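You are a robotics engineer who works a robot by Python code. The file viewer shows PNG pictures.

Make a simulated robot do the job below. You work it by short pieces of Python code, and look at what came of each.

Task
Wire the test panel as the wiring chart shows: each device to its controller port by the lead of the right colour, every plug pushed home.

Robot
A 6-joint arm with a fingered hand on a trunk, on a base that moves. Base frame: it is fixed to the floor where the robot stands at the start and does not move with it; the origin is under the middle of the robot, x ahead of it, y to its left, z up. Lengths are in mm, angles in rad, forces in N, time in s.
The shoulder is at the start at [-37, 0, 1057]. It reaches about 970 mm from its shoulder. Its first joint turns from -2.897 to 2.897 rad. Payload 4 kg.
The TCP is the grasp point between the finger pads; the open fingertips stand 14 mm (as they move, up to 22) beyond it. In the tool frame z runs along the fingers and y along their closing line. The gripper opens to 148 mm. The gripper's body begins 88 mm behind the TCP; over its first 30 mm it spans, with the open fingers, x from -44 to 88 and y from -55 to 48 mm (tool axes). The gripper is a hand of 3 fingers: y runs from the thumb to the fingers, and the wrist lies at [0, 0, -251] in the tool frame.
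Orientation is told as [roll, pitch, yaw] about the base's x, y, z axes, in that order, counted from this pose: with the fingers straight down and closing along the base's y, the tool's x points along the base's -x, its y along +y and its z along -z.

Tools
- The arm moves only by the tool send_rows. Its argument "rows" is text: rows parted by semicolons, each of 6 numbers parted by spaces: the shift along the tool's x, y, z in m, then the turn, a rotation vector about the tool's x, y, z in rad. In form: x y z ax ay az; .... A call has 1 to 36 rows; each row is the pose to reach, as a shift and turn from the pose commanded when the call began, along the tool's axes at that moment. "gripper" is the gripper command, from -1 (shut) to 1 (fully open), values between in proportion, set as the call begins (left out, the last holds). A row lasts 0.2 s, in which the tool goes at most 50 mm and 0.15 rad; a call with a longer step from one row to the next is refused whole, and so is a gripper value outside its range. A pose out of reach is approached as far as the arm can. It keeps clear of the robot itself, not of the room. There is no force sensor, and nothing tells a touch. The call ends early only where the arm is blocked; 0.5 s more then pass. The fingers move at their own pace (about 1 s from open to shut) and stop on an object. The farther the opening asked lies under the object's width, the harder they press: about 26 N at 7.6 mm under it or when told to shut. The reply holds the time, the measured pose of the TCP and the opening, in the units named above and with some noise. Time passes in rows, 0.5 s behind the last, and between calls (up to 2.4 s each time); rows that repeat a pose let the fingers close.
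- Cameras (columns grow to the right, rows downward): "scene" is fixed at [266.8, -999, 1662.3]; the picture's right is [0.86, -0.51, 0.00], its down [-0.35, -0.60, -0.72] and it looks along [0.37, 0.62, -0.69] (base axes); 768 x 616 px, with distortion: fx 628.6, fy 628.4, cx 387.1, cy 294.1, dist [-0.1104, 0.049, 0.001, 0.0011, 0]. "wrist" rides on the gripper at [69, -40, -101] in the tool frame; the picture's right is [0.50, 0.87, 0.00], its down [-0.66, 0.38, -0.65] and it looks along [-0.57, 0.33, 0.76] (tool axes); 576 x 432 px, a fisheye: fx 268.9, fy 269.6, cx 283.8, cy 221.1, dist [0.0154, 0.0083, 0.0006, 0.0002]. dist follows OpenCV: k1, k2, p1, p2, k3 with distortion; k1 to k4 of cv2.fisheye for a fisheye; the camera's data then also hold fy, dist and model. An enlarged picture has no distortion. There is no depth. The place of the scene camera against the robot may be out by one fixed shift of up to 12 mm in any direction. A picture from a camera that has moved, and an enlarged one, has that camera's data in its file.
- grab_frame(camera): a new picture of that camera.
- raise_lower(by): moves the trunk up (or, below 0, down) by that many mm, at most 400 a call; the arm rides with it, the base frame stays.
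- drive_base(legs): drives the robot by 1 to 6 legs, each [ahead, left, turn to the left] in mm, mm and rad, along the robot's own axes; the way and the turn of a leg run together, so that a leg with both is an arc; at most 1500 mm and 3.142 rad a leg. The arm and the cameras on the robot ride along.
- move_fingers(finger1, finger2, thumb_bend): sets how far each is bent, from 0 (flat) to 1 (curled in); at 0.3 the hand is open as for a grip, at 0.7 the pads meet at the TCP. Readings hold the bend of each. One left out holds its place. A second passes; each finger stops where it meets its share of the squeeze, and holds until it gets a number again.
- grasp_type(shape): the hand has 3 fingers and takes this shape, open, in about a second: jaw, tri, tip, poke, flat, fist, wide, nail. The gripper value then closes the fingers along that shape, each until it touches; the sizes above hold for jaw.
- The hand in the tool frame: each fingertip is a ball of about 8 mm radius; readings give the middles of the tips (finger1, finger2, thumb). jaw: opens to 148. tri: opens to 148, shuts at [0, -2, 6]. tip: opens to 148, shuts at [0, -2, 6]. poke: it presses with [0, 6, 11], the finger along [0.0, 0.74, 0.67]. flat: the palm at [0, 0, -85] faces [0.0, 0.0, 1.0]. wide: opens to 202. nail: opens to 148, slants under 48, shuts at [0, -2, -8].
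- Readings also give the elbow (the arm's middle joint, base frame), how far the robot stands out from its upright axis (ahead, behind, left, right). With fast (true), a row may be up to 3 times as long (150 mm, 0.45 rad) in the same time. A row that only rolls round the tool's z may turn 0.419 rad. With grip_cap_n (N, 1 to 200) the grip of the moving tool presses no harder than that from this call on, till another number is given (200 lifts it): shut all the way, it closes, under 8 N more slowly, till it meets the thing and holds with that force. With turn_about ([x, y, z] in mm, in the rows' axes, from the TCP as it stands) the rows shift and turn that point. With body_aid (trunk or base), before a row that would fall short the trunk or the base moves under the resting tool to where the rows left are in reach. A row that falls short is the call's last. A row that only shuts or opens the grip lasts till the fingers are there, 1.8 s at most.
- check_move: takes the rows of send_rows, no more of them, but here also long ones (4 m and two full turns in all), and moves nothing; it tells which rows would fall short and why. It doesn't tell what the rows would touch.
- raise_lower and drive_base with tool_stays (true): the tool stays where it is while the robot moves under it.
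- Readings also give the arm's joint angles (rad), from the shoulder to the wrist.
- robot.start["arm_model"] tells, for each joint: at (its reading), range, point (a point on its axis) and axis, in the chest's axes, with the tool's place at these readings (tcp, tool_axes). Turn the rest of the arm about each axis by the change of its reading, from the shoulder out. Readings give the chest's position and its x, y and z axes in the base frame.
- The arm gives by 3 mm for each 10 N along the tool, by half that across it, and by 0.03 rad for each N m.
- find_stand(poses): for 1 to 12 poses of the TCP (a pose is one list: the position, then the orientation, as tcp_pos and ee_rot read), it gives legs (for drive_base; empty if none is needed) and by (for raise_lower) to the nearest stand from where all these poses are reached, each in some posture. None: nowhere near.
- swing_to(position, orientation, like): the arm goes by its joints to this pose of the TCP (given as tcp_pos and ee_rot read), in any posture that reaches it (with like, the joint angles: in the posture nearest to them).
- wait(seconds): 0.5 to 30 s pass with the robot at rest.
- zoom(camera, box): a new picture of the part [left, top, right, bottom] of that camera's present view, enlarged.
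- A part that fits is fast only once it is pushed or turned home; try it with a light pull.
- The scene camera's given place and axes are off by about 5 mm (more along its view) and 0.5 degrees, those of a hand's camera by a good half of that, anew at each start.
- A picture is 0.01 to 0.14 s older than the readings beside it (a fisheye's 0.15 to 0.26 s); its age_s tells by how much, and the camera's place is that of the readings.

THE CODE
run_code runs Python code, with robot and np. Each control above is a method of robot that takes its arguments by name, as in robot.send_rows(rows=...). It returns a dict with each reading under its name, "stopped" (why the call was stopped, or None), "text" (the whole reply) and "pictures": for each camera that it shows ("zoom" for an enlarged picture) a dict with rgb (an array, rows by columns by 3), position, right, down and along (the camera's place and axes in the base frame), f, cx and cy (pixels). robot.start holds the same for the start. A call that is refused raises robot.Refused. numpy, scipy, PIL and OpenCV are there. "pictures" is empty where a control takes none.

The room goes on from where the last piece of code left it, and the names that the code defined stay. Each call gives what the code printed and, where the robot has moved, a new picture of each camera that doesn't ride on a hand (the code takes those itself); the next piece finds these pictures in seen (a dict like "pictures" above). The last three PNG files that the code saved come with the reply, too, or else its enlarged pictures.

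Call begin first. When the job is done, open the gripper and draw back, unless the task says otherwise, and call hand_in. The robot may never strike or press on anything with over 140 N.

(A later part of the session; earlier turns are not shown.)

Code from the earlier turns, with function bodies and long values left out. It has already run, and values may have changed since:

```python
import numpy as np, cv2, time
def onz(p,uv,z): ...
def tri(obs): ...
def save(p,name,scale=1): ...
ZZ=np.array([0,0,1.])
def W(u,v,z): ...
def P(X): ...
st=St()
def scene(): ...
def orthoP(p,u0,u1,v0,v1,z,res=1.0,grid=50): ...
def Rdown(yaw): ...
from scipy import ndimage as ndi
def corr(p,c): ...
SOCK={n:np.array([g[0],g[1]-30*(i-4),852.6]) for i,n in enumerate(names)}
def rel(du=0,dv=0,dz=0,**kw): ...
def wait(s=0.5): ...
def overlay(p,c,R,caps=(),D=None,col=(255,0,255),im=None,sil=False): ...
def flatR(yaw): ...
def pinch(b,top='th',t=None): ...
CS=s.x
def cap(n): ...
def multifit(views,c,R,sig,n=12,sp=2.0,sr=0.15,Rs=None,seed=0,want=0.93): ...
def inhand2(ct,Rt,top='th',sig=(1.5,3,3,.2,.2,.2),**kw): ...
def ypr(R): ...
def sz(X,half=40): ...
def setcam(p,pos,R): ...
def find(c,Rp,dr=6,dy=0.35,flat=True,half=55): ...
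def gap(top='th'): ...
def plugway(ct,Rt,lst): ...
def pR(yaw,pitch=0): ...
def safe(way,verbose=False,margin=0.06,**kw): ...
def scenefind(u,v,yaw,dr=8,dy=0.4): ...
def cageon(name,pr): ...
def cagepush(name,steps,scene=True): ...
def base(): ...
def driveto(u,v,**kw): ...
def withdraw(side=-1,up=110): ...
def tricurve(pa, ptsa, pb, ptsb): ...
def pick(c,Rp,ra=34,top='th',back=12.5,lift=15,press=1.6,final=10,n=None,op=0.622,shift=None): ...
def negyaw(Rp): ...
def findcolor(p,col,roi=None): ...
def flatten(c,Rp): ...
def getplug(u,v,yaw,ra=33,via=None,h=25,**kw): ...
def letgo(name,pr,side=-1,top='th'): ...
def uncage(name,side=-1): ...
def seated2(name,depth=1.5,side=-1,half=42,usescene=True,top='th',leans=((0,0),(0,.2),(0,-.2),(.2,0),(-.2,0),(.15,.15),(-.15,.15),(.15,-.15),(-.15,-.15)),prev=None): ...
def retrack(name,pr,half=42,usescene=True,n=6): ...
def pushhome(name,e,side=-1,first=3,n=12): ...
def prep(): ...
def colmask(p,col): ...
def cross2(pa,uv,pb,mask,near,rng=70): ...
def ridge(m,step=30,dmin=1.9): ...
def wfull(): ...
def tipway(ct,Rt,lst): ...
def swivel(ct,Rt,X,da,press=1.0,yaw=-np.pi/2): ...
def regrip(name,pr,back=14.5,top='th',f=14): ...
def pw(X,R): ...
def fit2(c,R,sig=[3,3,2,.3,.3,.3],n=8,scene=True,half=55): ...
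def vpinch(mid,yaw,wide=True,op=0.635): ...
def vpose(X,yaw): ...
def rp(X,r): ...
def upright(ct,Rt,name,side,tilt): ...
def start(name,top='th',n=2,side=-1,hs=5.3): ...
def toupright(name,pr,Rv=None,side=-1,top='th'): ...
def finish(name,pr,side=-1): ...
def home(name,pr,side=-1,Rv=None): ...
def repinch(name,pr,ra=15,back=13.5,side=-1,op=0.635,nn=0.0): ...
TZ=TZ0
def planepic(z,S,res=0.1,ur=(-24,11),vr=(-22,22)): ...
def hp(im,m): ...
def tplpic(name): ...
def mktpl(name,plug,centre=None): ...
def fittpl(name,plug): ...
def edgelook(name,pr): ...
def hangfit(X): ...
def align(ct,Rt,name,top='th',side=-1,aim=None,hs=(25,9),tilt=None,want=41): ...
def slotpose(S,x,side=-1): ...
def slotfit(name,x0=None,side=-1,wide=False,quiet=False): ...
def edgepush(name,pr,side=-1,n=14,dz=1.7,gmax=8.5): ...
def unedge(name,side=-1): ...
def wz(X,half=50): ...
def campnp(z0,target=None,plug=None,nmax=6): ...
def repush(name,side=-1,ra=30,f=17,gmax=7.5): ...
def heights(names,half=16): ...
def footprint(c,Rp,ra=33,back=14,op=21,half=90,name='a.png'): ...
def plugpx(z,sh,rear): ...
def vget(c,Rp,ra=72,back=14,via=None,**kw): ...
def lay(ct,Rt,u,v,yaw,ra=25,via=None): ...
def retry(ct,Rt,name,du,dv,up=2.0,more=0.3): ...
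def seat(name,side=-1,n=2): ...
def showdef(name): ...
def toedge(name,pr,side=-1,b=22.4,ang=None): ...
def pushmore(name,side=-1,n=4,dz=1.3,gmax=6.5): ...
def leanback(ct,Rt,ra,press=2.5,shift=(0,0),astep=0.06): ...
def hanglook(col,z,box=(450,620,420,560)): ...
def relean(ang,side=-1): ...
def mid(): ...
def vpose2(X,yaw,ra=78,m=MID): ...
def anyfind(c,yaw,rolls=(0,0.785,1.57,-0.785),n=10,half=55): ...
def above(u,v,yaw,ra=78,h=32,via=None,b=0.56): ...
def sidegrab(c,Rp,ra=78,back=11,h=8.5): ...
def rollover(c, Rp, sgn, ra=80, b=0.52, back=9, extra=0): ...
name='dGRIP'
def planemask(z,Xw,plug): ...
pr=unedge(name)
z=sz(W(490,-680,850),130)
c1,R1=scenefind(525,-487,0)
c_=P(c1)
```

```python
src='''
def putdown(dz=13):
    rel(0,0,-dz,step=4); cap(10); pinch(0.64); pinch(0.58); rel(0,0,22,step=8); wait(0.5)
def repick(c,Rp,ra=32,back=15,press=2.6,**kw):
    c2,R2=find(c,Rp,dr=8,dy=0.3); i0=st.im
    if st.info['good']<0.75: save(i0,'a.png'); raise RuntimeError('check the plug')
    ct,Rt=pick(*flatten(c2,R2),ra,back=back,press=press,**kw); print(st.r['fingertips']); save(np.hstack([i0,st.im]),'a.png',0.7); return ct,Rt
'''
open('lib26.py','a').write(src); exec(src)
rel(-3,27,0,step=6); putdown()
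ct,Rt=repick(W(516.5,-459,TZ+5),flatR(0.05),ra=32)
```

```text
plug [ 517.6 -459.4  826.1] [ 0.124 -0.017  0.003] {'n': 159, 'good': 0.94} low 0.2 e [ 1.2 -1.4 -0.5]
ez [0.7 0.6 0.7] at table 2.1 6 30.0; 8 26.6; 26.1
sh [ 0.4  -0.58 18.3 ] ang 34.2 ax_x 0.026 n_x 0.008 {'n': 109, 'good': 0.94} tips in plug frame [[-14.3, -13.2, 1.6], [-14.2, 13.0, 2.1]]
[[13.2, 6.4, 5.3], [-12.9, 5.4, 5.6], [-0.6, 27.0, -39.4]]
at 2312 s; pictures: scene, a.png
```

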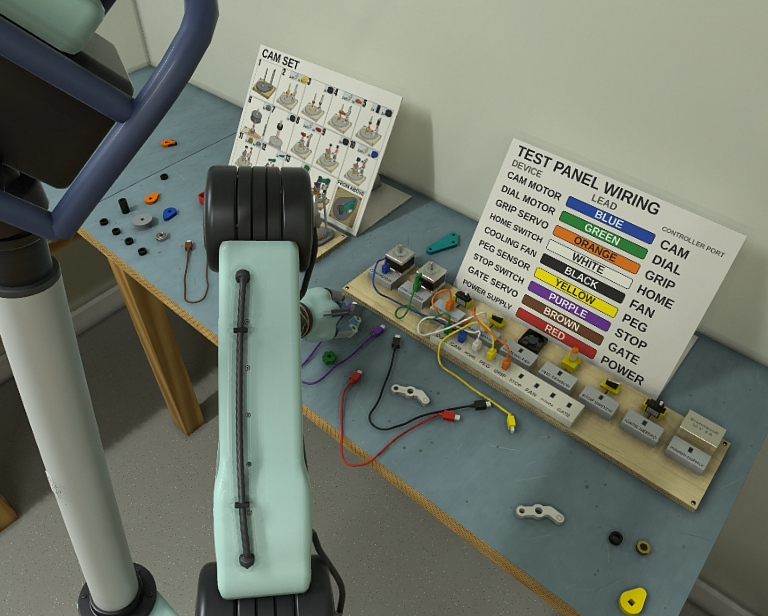

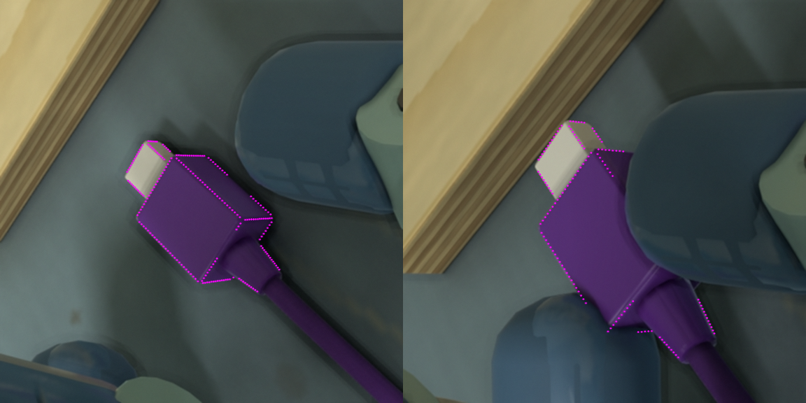

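```python
safe(plugway(ct,Rt,[(W(505,-463,880),pR(0,0)),(W(470,-485,935),pR(-0.4,0)),(W(425,-510,1000),pR(-0.6,0)),(W(418,-540,1045),pR(-0.6,0))]),step=10,astep=0.04); wait(0.5); print(gap())
save(sz(W(420,-510,860),70)['rgb'],'a.png'); save(wfull()['rgb'],'b.png',1.3)
```

```text
26.12087287974887
at 2322 s; pictures: scene, a.png, b.png
```

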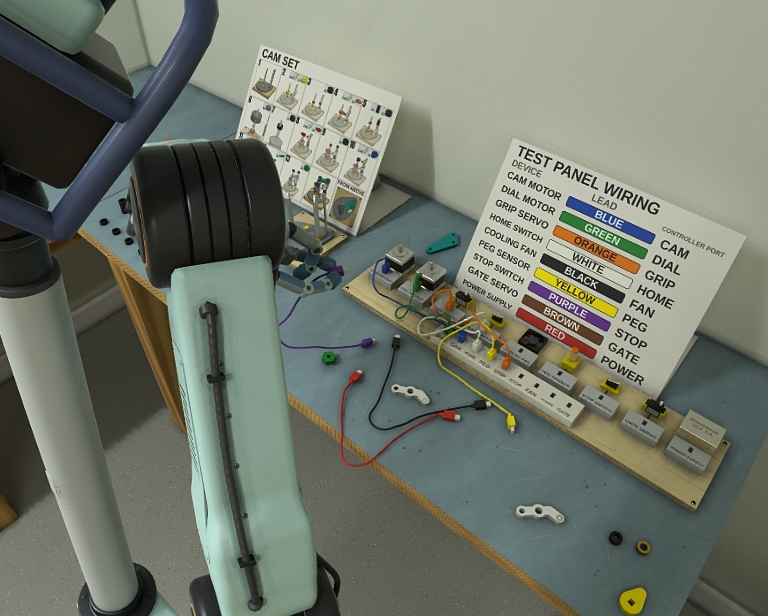

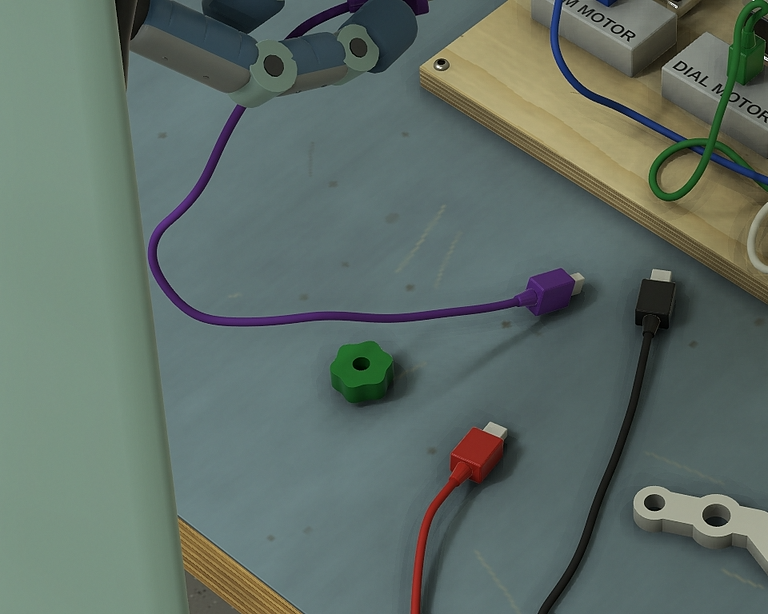

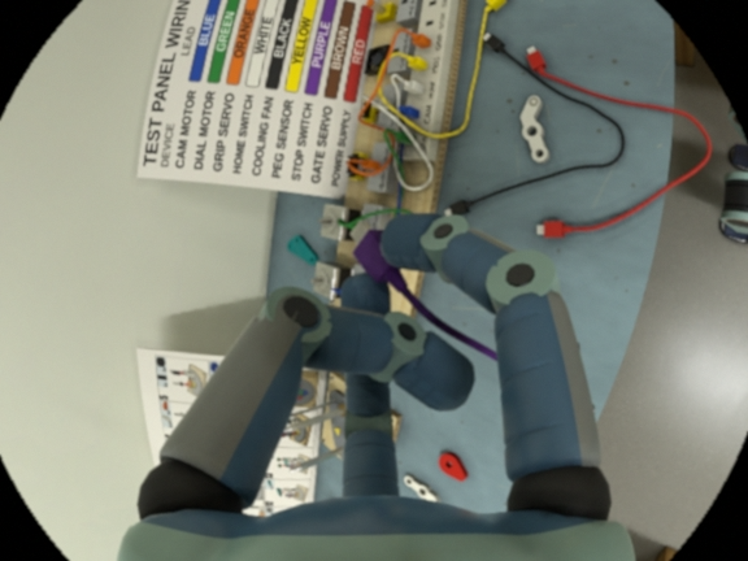

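```python
safe(plugway(ct,Rt,[(W(480,-555,1130),pR(-0.6,-0.05)),(W(535,-562,1200),pR(-0.6,-0.1)),(W(535,-562,1270),pR(-0.6,-0.1))]),step=10,astep=0.04); wait(1); print(gap())
safe(plugway(ct,Rt,[(W(490,-800,1270),pR(-1.1,-0.1)),(W(490,-1075,1260),pR(-1.45,-0.1))]),step=14,astep=0.04); wait(2); print(gap())
ct,Rt=inhand2(ct,Rt); s=corr(scene(),CS)
```

```text
26.12087287974887
26.12087287974887
sh [ 0.29 -2.52 17.61] ang 42.0 ax_x 0.034 n_x 0.026 {'n': 118, 'good': 0.97} tips in plug frame [[-14.7, -13.4, 2.0], [-14.7, 12.7, 1.8]]
at 2342 s; pictures: scene, 5192_zoom.png
```

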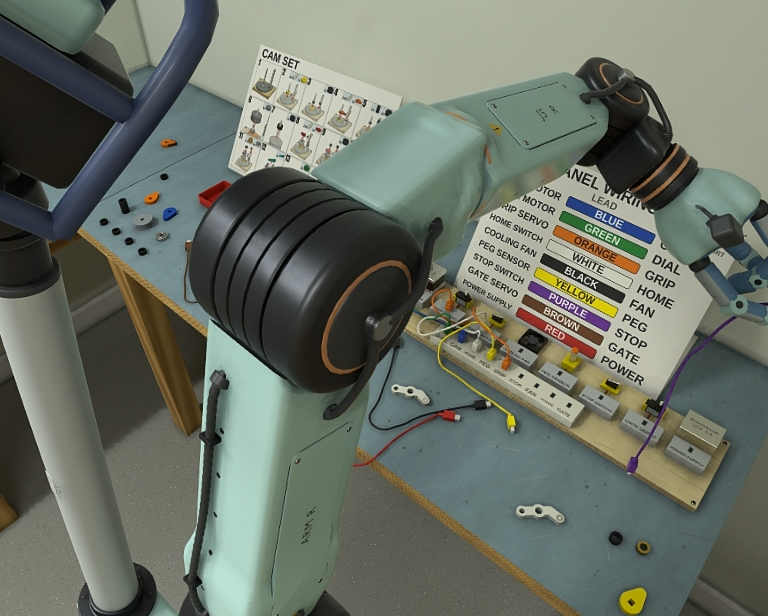

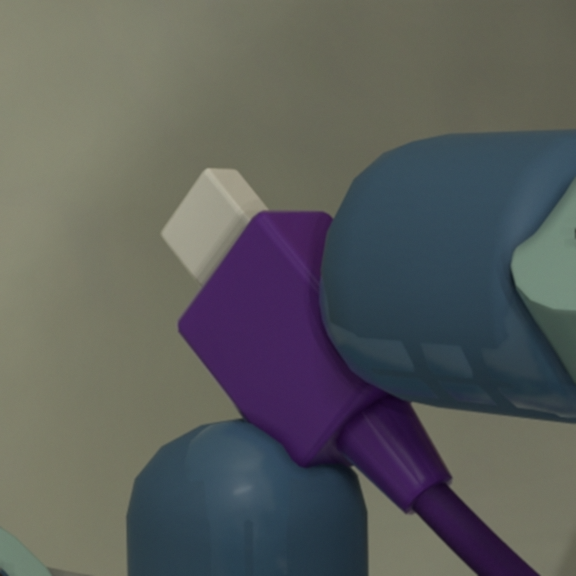

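```python
def lowpx(col,X,half=60):
    z=sz(X,half); m=colmask(z,col); m=ndi.binary_opening(m,np.ones((9,9))); lab,n=ndi.label(m); k=1+np.argmax(ndi.sum(m,lab,range(1,n+1))); ys,xs=np.nonzero(lab==k); return z,(xs.mean(),ys.mean())
X0=onz(s,(631,466),890); z1,uv1=lowpx('purple',X0,25); p1=st.cmd[0].copy()
rel(0,70,0,step=8); wait(3); z2,uv2=lowpx('purple',X0+W(0,70,0),25); D=st.cmd[0]-p1
z2b=dict(z2); z2b['position']=z2['position']-D; X,res=tri([(z1,uv1),(z2b,uv2)]); print(P(X+D).round(0),res,'held',P(st.cmd[0]+st.cmd[1]@ct).round(0))
save(np.hstack([z1['rgb'],z2['rgb']]),'a.png',0.5)
```

```text
[ 637. -927.  736.] [0.3 0.3] held [  490. -1005.  1262.]
at 2347 s; pictures: scene, a.png
```

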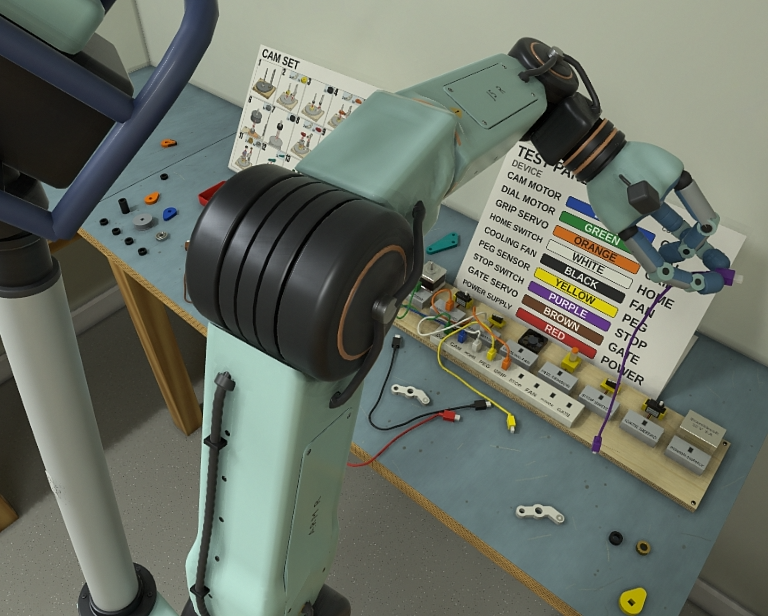

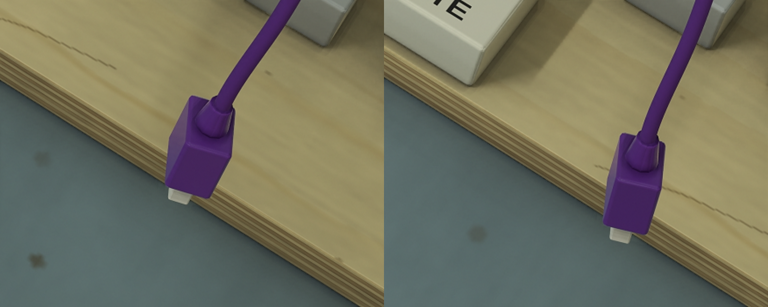

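```python
z2,uv2=lowpx('purple',onz(s,(597,445),890),16)
for zz in (850,880,910,940): print(zz,P(onz(z2,uv2,zz)).round(0))
X=onz(z2,uv2,900); best=None
for y in np.arange(0,np.pi,0.5):
    c2,R2,info=multifit([(z2,[])],X-9*ZZ,pR(y,np.pi/2),[25,25,40,.25,.25,.3],n=3,sp=1.5,sr=0.12)
    if best is None or info['good']>best[0]: best=(info['good'],c2,R2)
print(best[0],P(best[1]).round(0),P(best[2][:,2]).round(2)); save(overlay(z2,best[1],best[2]),'a.png',0.7)
```

```text
850 [ 545. -942.  850.]
880 [ 523. -946.  880.]
910 [ 500. -949.  910.]
940 [ 478. -953.  940.]
0.98 [ 476. -954.  927.] [-0.38  0.92 -0.05]
at 2347 s; pictures: a.png
```

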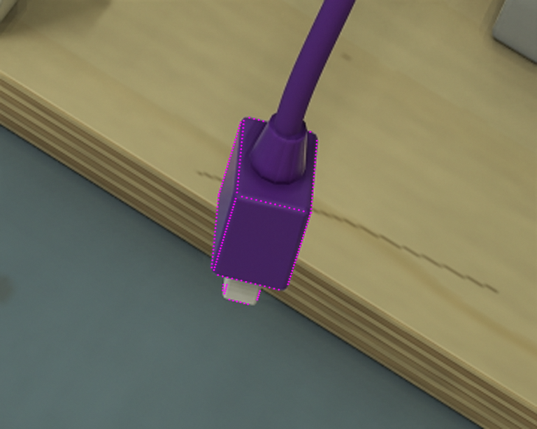

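```python
Rq=pR(-1.45,0.0)
safe(plugway(ct,Rt,[(W(497,-1088,1215),Rq)]),step=8,astep=0.04); wait(3)
safe(plugway(ct,Rt,[(W(497,-1088,1160),Rq),(W(500,-1058,1148),Rq),(W(505,-1012,1115),Rq),(W(510,-970,1065),Rq)]),step=7); wait(0.5); print(gap())
save(sz(W(490,-960,850),80)['rgb'],'a.png')
```

```text
26.12087287974887
at 2361 s; pictures: scene, a.png
```

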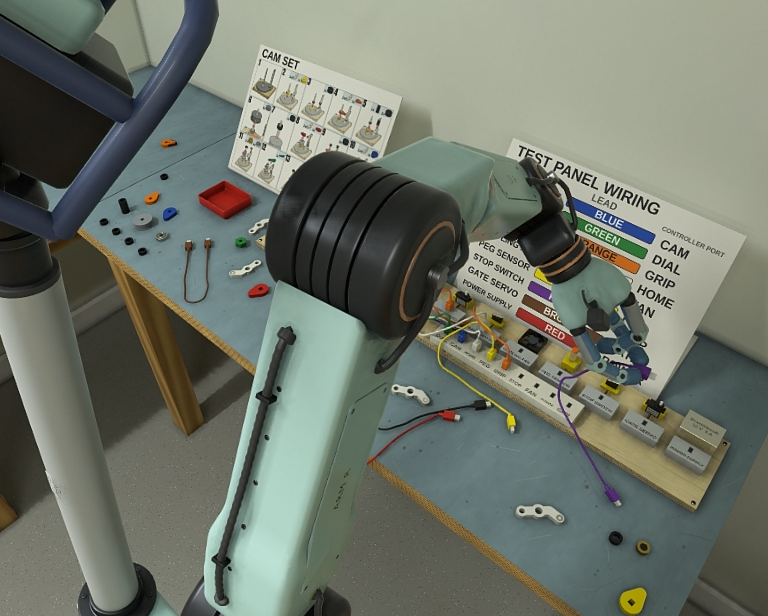

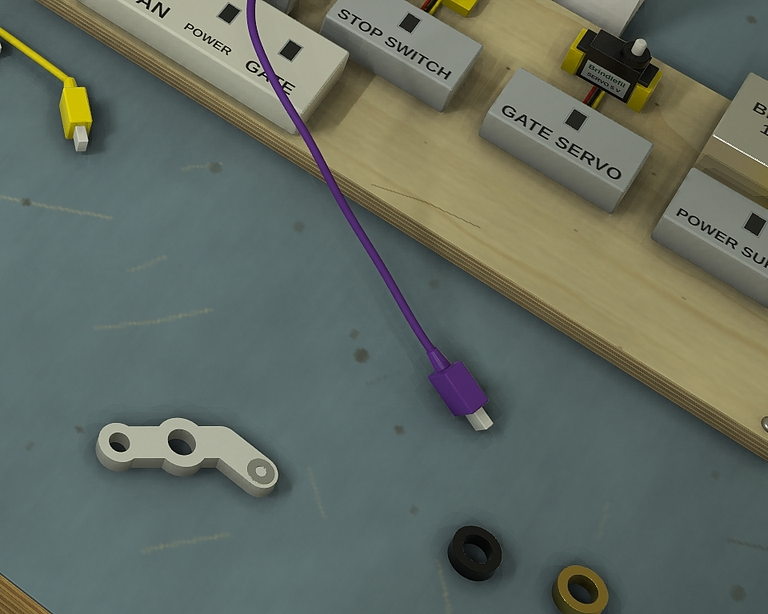

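```python
name='STOP'; S=W(*SOCK[name])
safe(plugway(ct,Rt,[(W(520,-900,1010),pR(-1.3,0.4)),(W(545,-835,965),pR(-1.2,1.0)),(W(565,-795,925),pR(-1.3,1.4))]),step=12,astep=0.06); wait(0.5); print(gap())
ct,Rt=inhand2(ct,Rt); i0=st.im
save(sz(W(520,-850,880),100)['rgb'],'a.png'); save(wfull()['rgb'],'b.png',1.5)
```

```text
26.12087287974887
sh [ 0.5  -3.41 16.95] ang 45.3 ax_x 0.027 n_x 0.045 {'n': 123, 'good': 0.93} tips in plug frame [[-14.8, -13.0, 2.0], [-14.6, 13.1, 1.3]]
at 2368 s; pictures: scene, a.png, b.png
```

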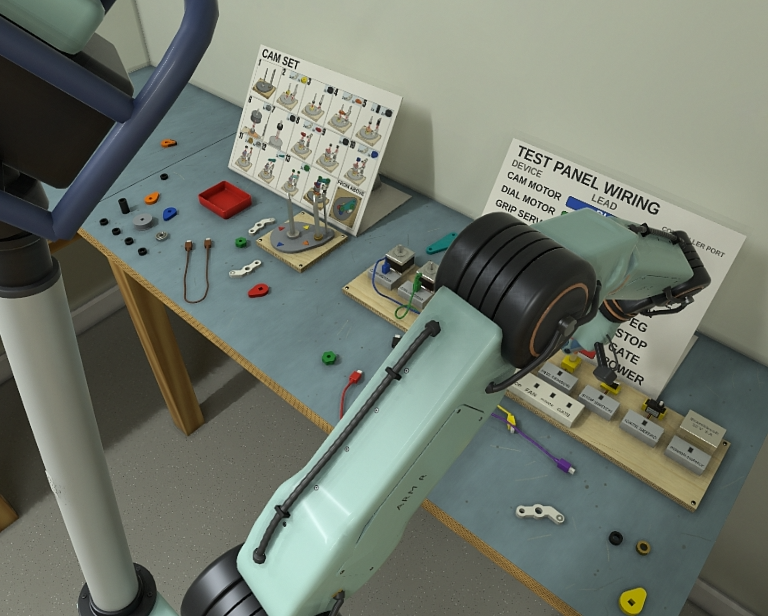

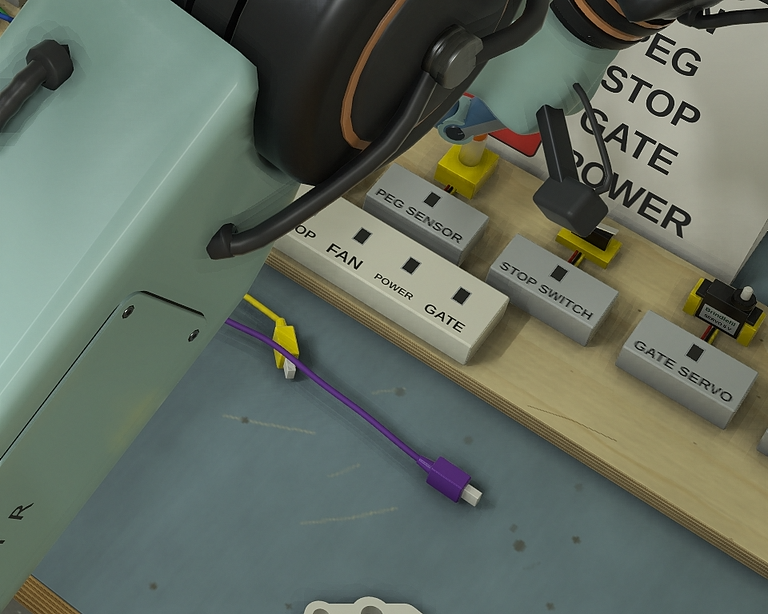

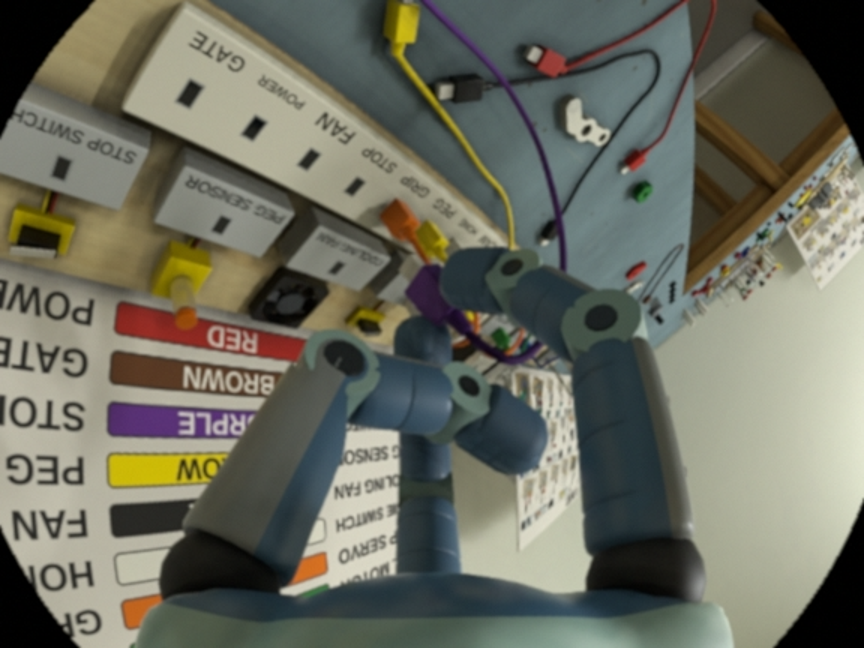

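```python
ct,Rt=align(ct,Rt,name,aim=(-0.55,-0.15))
```

```text
sh [ 0.64 -3.49 16.61] ang 45.9 ax_x 0.032 n_x 0.006 {'n': 120, 'good': 0.85} tips in plug frame [[-14.6, -13.0, 1.3], [-14.5, 13.1, 1.6]]
avgfit [ 0.66 -3.52 16.56] sd [0.04 0.   0.08] {'n': 121, 'good': 0.87} tips in plug frame [[-14.6, -13.0, 1.2], [-14.4, 13.1, 1.6]]
avgfit [ 0.6  -3.45 16.7 ] sd [0.02 0.01 0.04] {'n': 121, 'good': 0.93} tips in plug frame [[-14.7, -13.0, 1.2], [-14.4, 13.1, 1.8]]
tip [-0.62  1.28 10.06] diff [-0.71  1.1   1.12] lean [ 0.005 -0.081] tw 0.011 moved [0.08 0.06 0.03] 0.93 pnp 3 0.01 (True, 0.95)
tip [ 0.   -0.38  4.45] diff [-0.16  0.87  1.58] lean [-0.001 -0.074] tw -0.004 moved [0.13 0.05 0.16] 0.95 pnp 3 0.01 (True, 0.95)
tip [-1.03  0.34  2.53] diff [-0.75  1.41  1.65] lean [ 0.    -0.074] tw -0.001 moved [0.17 0.06 0.24] 0.95 pnp 3 0.03 (True, 0.95)
tip [-0.48 -0.45  1.47] diff [-0.59  1.01  1.66] lean [-0.002 -0.075] tw -0.0 moved [0.19 0.06 0.25] 0.95 pnp 3 0.05 (True, 0.91)
tip [-0.24 -0.57 -0.2 ] diff [-0.3   0.68  1.66] lean [-0.001 -0.074] tw -0.002 moved [0.19 0.19 0.21] 0.97 pnp 3 0.03 (True, 0.98)
tip [-0.19  0.24 -1.2 ] diff [-0.25  1.49  1.96] lean [-0.001 -0.074] tw -0.002 moved [0.52 0.44 0.31] 0.97 pnp 3 0.03 (True, 0.97)
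tilt 0.08
at 2376 s; pictures: scene, a.png
```

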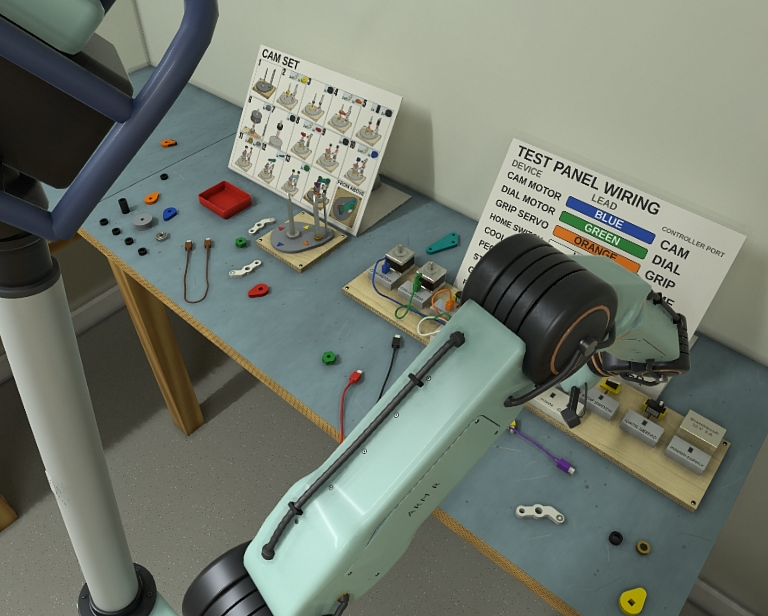

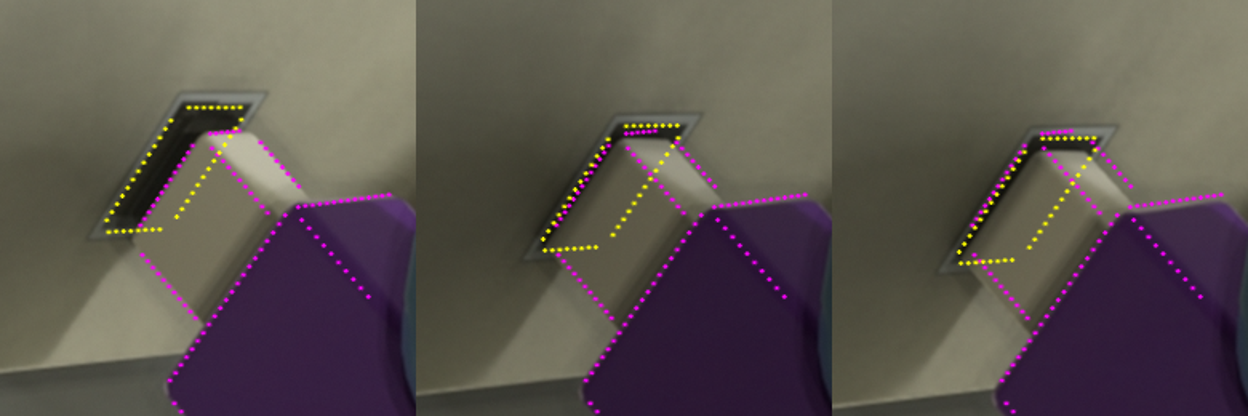

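```python
rel(-0.5,-1.7,-0.3,step=1.6); wait(0.5)
pr=seat(name,n=3)
```

```text
STOP h 6.1 lean [-0.01 -0.1 ] tw -0.08 off [ 0.1 -0.2] sc 0.73 pin [-14.7  -1.3   3.8] gap 25.5 give [-0.5  1.5  1.8] pnp 3
STOP h 5.2 lean [-0.04 -0.06] tw -0.02 off [0.2 0. ] sc 0.75 pin [-13.9  -2.    5.3] gap 24.9 give [-0.4  1.3  2.2] pnp 3
STOP h 5.4 lean [0.   0.01] tw -0.03 off [0.3 0. ] sc 0.76 pin [-13.4  -1.7   4.9] gap 24.9 give [-0.3  1.2  2.5] pnp 3
STOP h 5.6 lean [0.02 0.04] tw -0.04 off [ 0.3 -0. ] sc 0.79 pin [-13.7  -1.4   4.2] gap 25.0 give [-0.4  0.6  3.1] pnp 3
at 2382 s; pictures: scene, a.png
```

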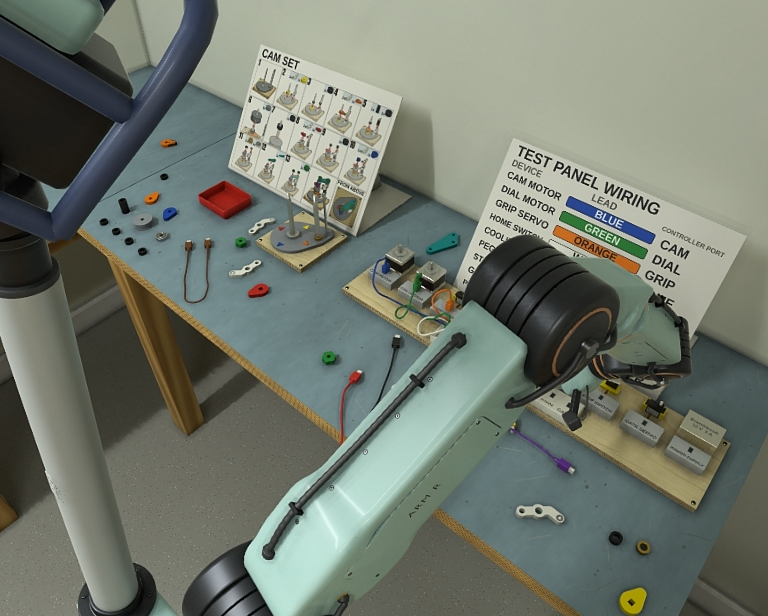

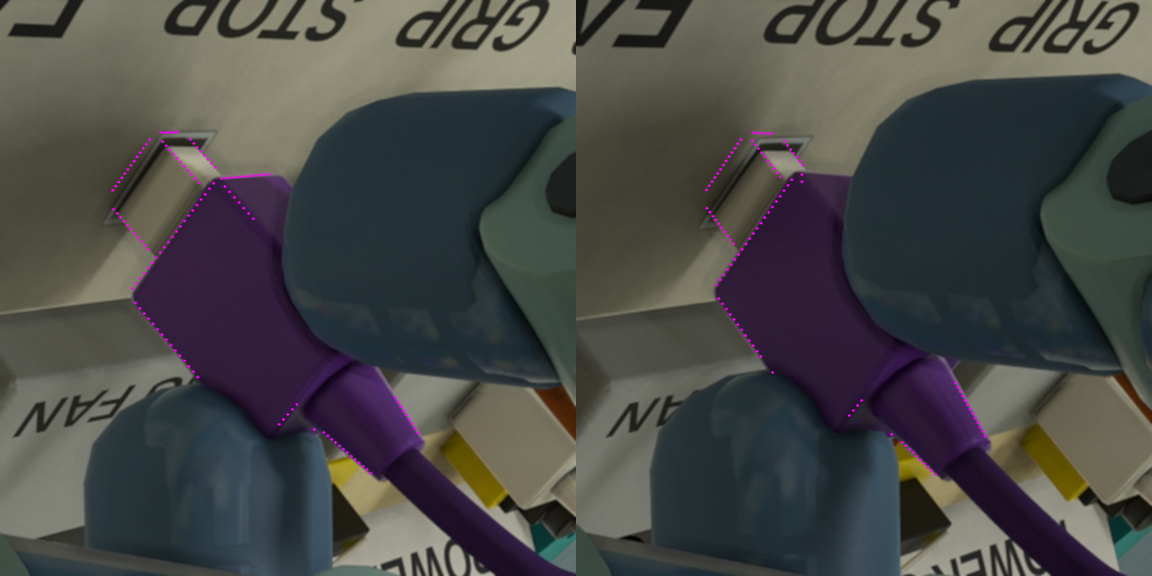

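```python
pr=toedge(name,pr,ang=38)
if abs(st.pin[2])<3.6 and st.pin[0]<-20 and st.h<7: pr=edgepush(name,pr)
```

```text
STOP h 6.0 lean [0.17 0.05] tw -0.09 off [0.2 0. ] sc 0.74 pin [-22.8   4.1  -5.4] gap 31.4 give [-0.4  1.2  1.4] pnp 3
   want [-4.7 -2.6 -0.4]
STOP h 6.5 lean [0.05 0.1 ] tw -0.08 off [ 0.5 -0.3] sc 0.74 pin [-22.2   1.   -1.3] gap 20.3 give [0.1 1.3 1.5] pnp 3
STOP h 6.2 lean [0.01 0.01] tw -0.09 off [ 0.4 -0.1] sc 0.75 pin [-23.1  -0.5   0.2] gap 18.4 give [-0.8  0.9  1.7] pnp 3
STOP h 5.7 lean [-0.02  0.02] tw -0.06 off [ 0.4 -0.2] sc 0.74 pin [-24.   -1.8   0.7] gap 21.0 give [-0.9  0.8  2.2] pnp 3
STOP h 6.4 lean [0.   0.07] tw -0.07 off [ 0.3 -0.3] sc 0.74 pin [-21.8   0.2  -1.1] gap 19.6 give [-0.1  0.7  3.2] pnp 3
STOP h 5.9 lean [0.01 0.04] tw -0.07 off [ 0.1 -0.1] sc 0.75 pin [-22.4   0.2  -0.4] gap 19.6 give [-0.6  0.5  4.2] pnp 3
STOP h 4.6 lean [-0.01  0.01] tw -0.09 off [ 0.3 -0.1] sc 0.77 pin [-21.9  -0.3  -1. ] gap 20.4 give [ 0.3 -0.1  4. ] pnp 3
STOP h 4.1 lean [0.04 0.  ] tw -0.07 off [0.1 0. ] sc 0.77 pin [-21.7  -0.4  -0.7] gap 18.8 give [-0.4 -0.   4.6] pnp 3
STOP h 1.7 lean [-0.01 -0.03] tw -0.08 off [ 0.3 -0.2] sc 0.76 pin [-21.9  -1.   -0.1] gap 18.8 give [-0.2 -0.   4.2] pnp 3
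STOP h -0.2 lean [-0.05 -0.05] tw -0.1 off [ 0.1 -0. ] sc 0.75 pin [-22.1  -1.5   0.5] gap 18.8 give [0.1 0.6 4.3] pnp 3
STOP h -0.8 lean [-0.06 -0.1 ] tw -0.1 off [-0.1 -0.1] sc 0.75 pin [-22.3  -2.    1.6] gap 18.8 give [-0.3  0.6  5.6] pnp 3
at 2399 s; pictures: scene, b.png, a.png
```

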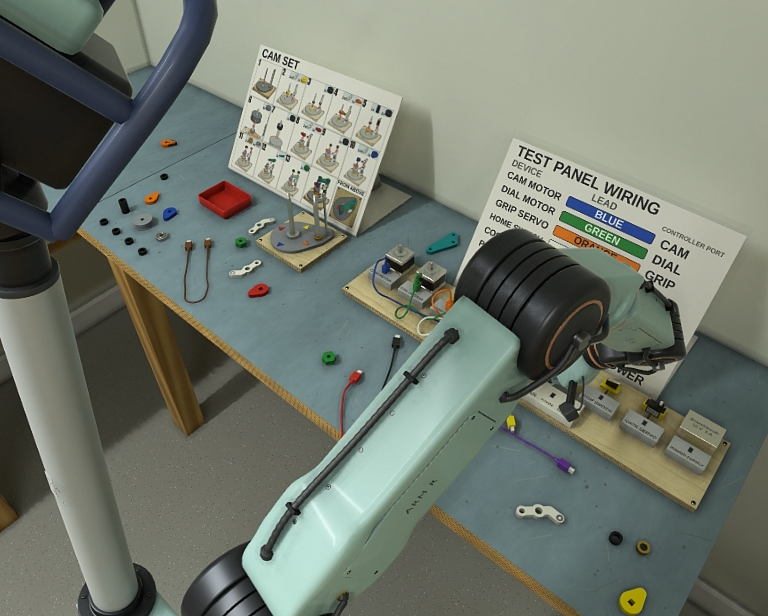

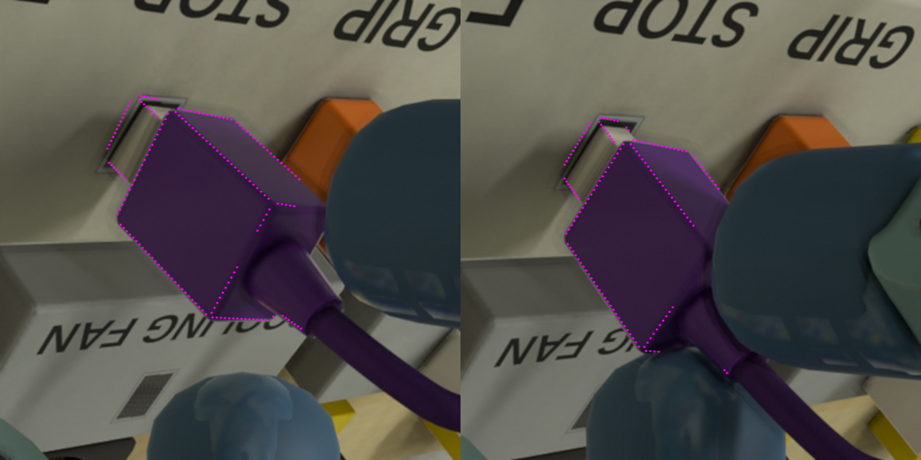

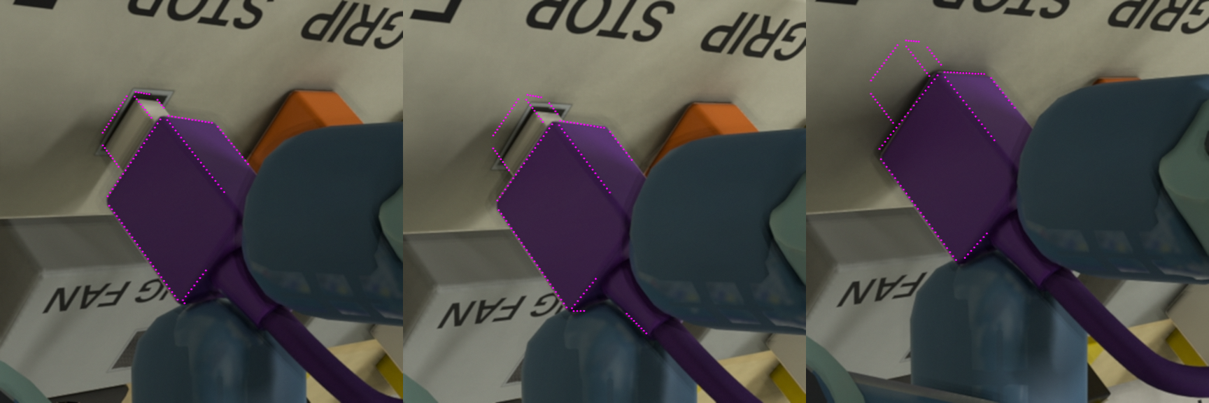

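```python
pr=unedge(name); st.tpl=None; withdraw(); print(P(st.cmd[0]).round(0))
safe([(W(520,-790,1080),Rdown(0))],free=True); wait(0.5); w=wfull()
driveto(46,-640)
heights(['STOP'])
z=sz(W(480,-780,850),150); save(z['rgb'],'a.png')
save(orthoP(z,300,660,-1100,-480,TZ+4,0.6,50),'c.png')
```

```text
last give 5.2
STOP h -0.6 lean [-0.05 -0.08] tw -0.1 off [ 0.2 -0.1] sc 0.69 pin [-28.8  -0.4  -3.3] gap 45.2 give [0.1 0.9 1.3] pnp 3
[ 559. -829.  986.]
base [  52.06 -641.8    -0.  ] tcp [ 522. -600. 1081.] [532.0, 307.0, 356.0, 260.0]
STOP [ 0.08 -0.22 -0.31] {'n': 76, 'good': 1.0}
at 2413 s; pictures: scene, b.png, a.png, c.png
```

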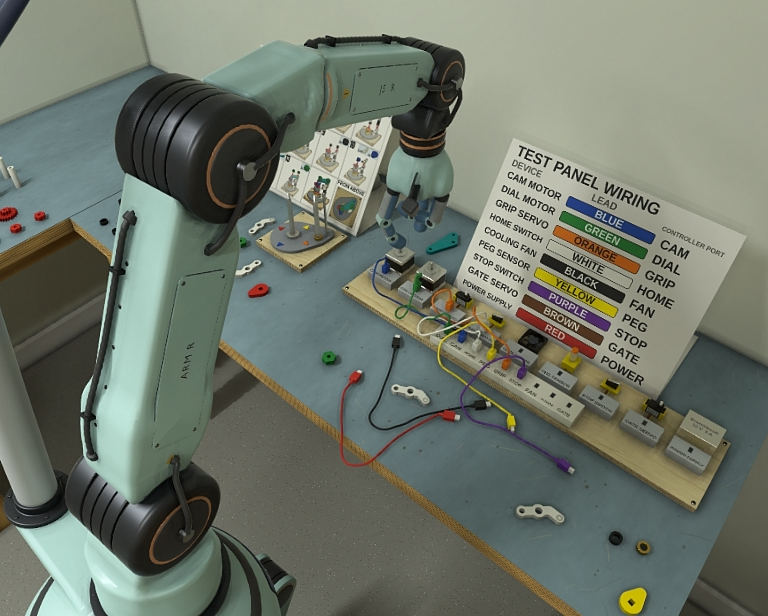

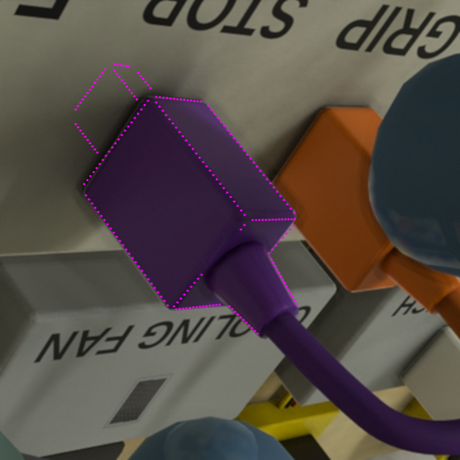

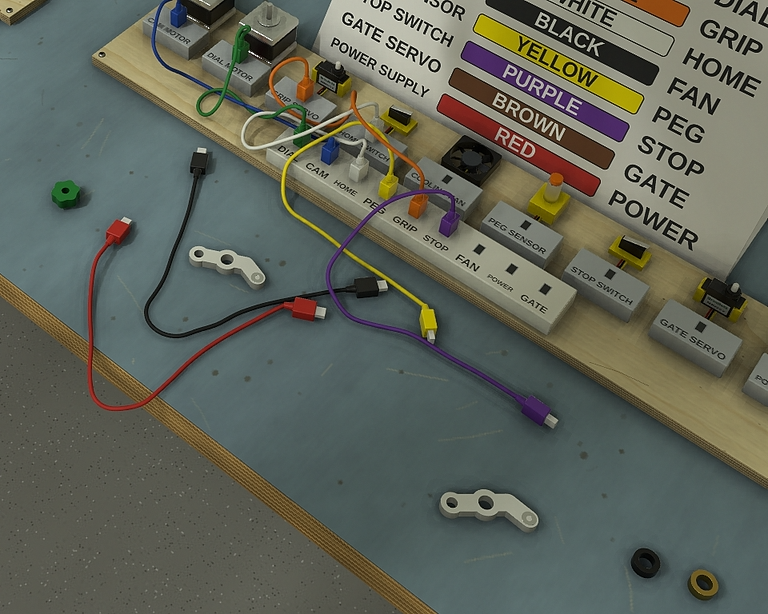

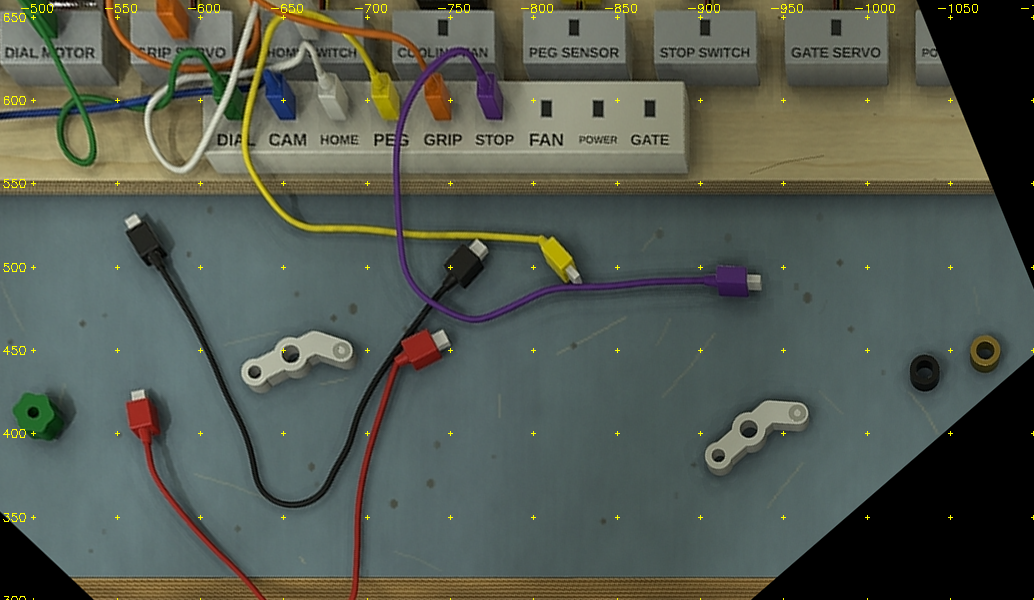

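```python
driveto(46,-760)
above(490,-928,-1.6,via=[(W(490,-850,1020),Rdown(0))])
cA,RA=anyfind(W(490,-928,TZ+7),-1.6,rolls=(1.57,0)); save(st.im,'a.png',0.6)
if abs(abs(ypr(RA)[2])-1.57)<0.5 and st.info['good']>0.8:
    ct,Rt=sidegrab(cA,RA); p,R=st.cmd; c0=p+R@ct
    safe([(c0+ZZ*40-R@ct,R),(W(515,-1000,TZ+65)-R@ct,R),(W(516,-1035,TZ+45)-R@ct,R)],step=8); wait(0.5); print(gap())
    save(sz(W(510,-860,850),110)['rgb'],'b.png')
```

```text
base [  43.53 -755.43   -0.01] tcp [ 515. -716. 1080.] [532.0, 307.0, 356.0, 260.0]
plug [ 488.4 -927.9  827.8] [-1.613  0.001  1.567] {'n': 158, 'good': 1.0} low 2.6 e [-0.5  1.2 -0.3]
5 23.3; 8 22.0; 22.001136334289644
at 2433 s; pictures: scene, a.png, b.png
```

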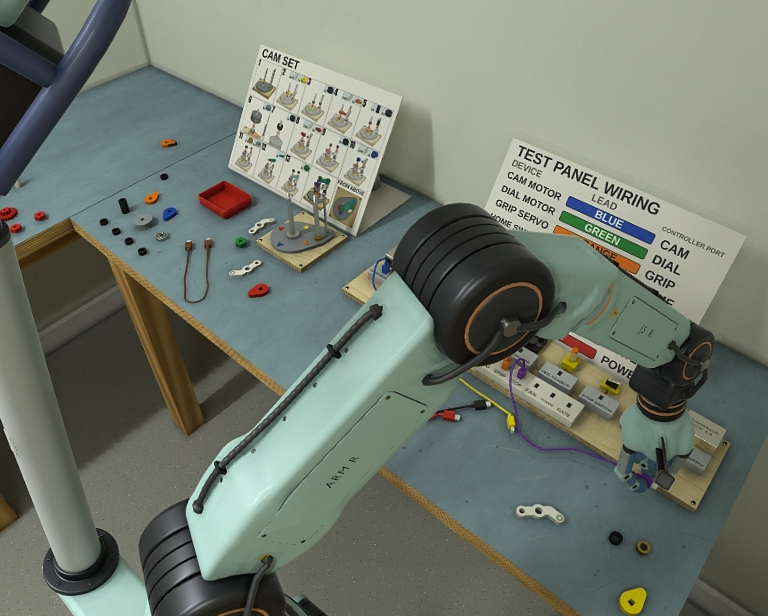

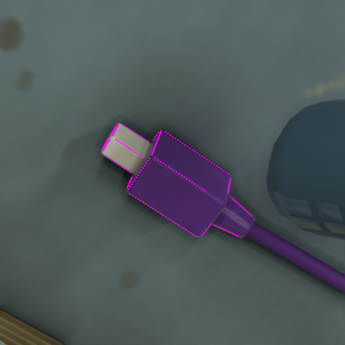

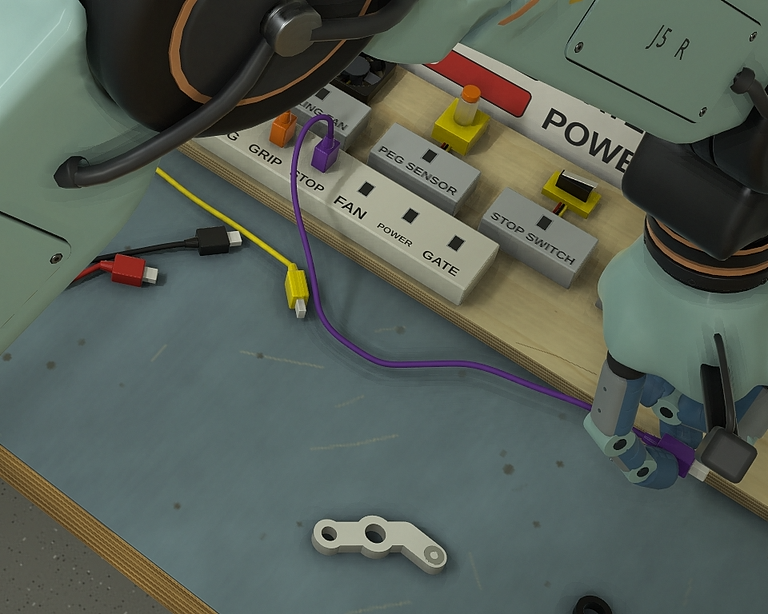

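```python
p,R=st.cmd
safe([(W(503,-1045,TZ+25)-R@ct,R),(W(503,-1045,TZ+7.5)-R@ct,R)],step=8); wait(0.5)
cap(10); pinch(0.66); pinch(0.625); rel(0,0,40,step=8); rel(0,0,110,step=25,free=True)
safe([(W(500,-800,1090),Rdown(0)),(W(500,-640,1100),Rdown(0))],free=True); driveto(46,-620)
z=sz(W(470,-720,830),110); 
save(orthoP(z,300,620,-900,-480,TZ+4,0.45,20),'c.png')
c1,R1=scenefind(521,-563,0.5); i0=st.im; c2,R2=scenefind(505,-764,-0.76); save(np.hstack([i0,st.im]),'b.png',0.6)
footprint(c1,R1,33,14,half=110);
```

```text
base [  42.81 -622.87    0.  ] tcp [ 500. -503. 1100.] [515.0, 307.0, 356.0, 260.0]
scene plug [ 521.  -564.1  825.8] [ 0.536 -0.016 -0.009] {'n': 157, 'good': 0.96}
scene plug [ 505.9 -765.   826.2] [-0.726  0.002  0.025] {'n': 180, 'good': 0.79}
at 2448 s; pictures: scene, c.png, b.png, a.png
```

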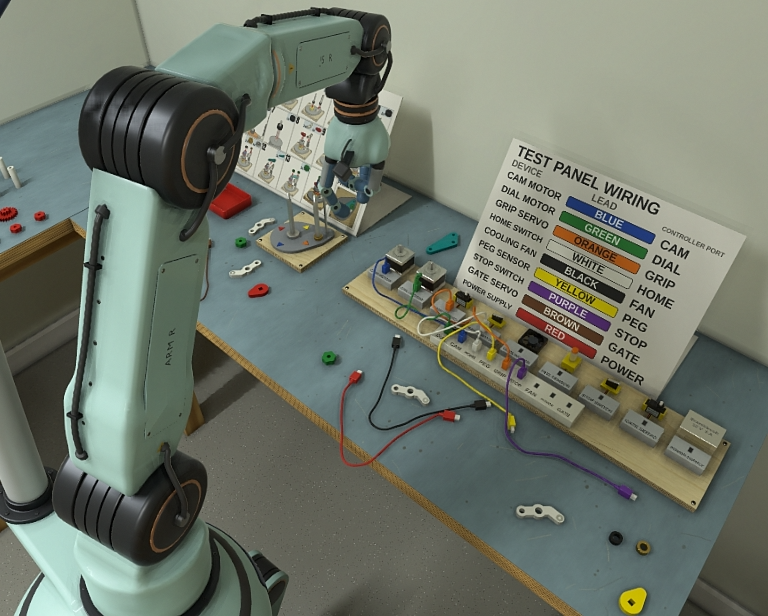

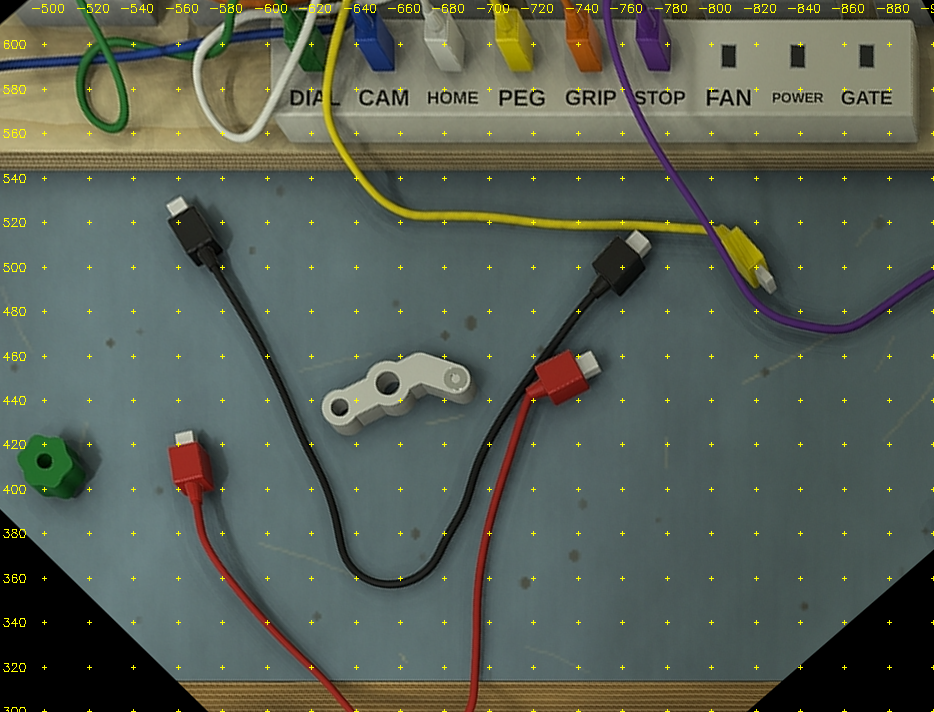

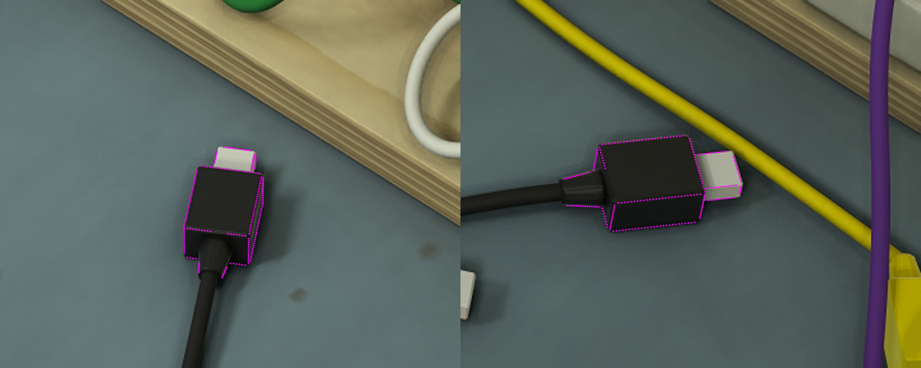

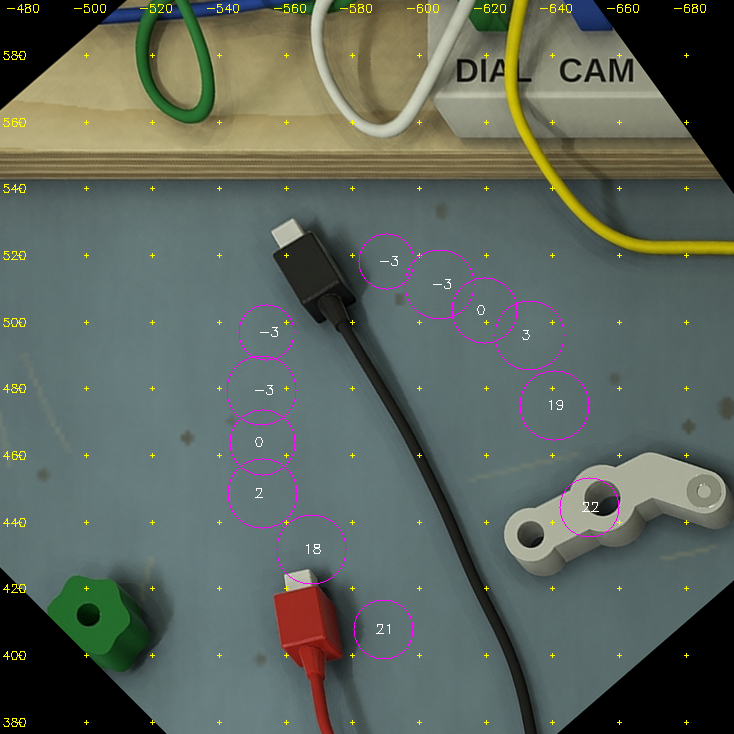

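```python
footprint(c2,R2,37,14.5,op=18,half=90); save(sz(W(455,-725,TZ+4),22)['rgb'],'b.png',0.8)
```

```text
at 2448 s; pictures: a.png, b.png
```

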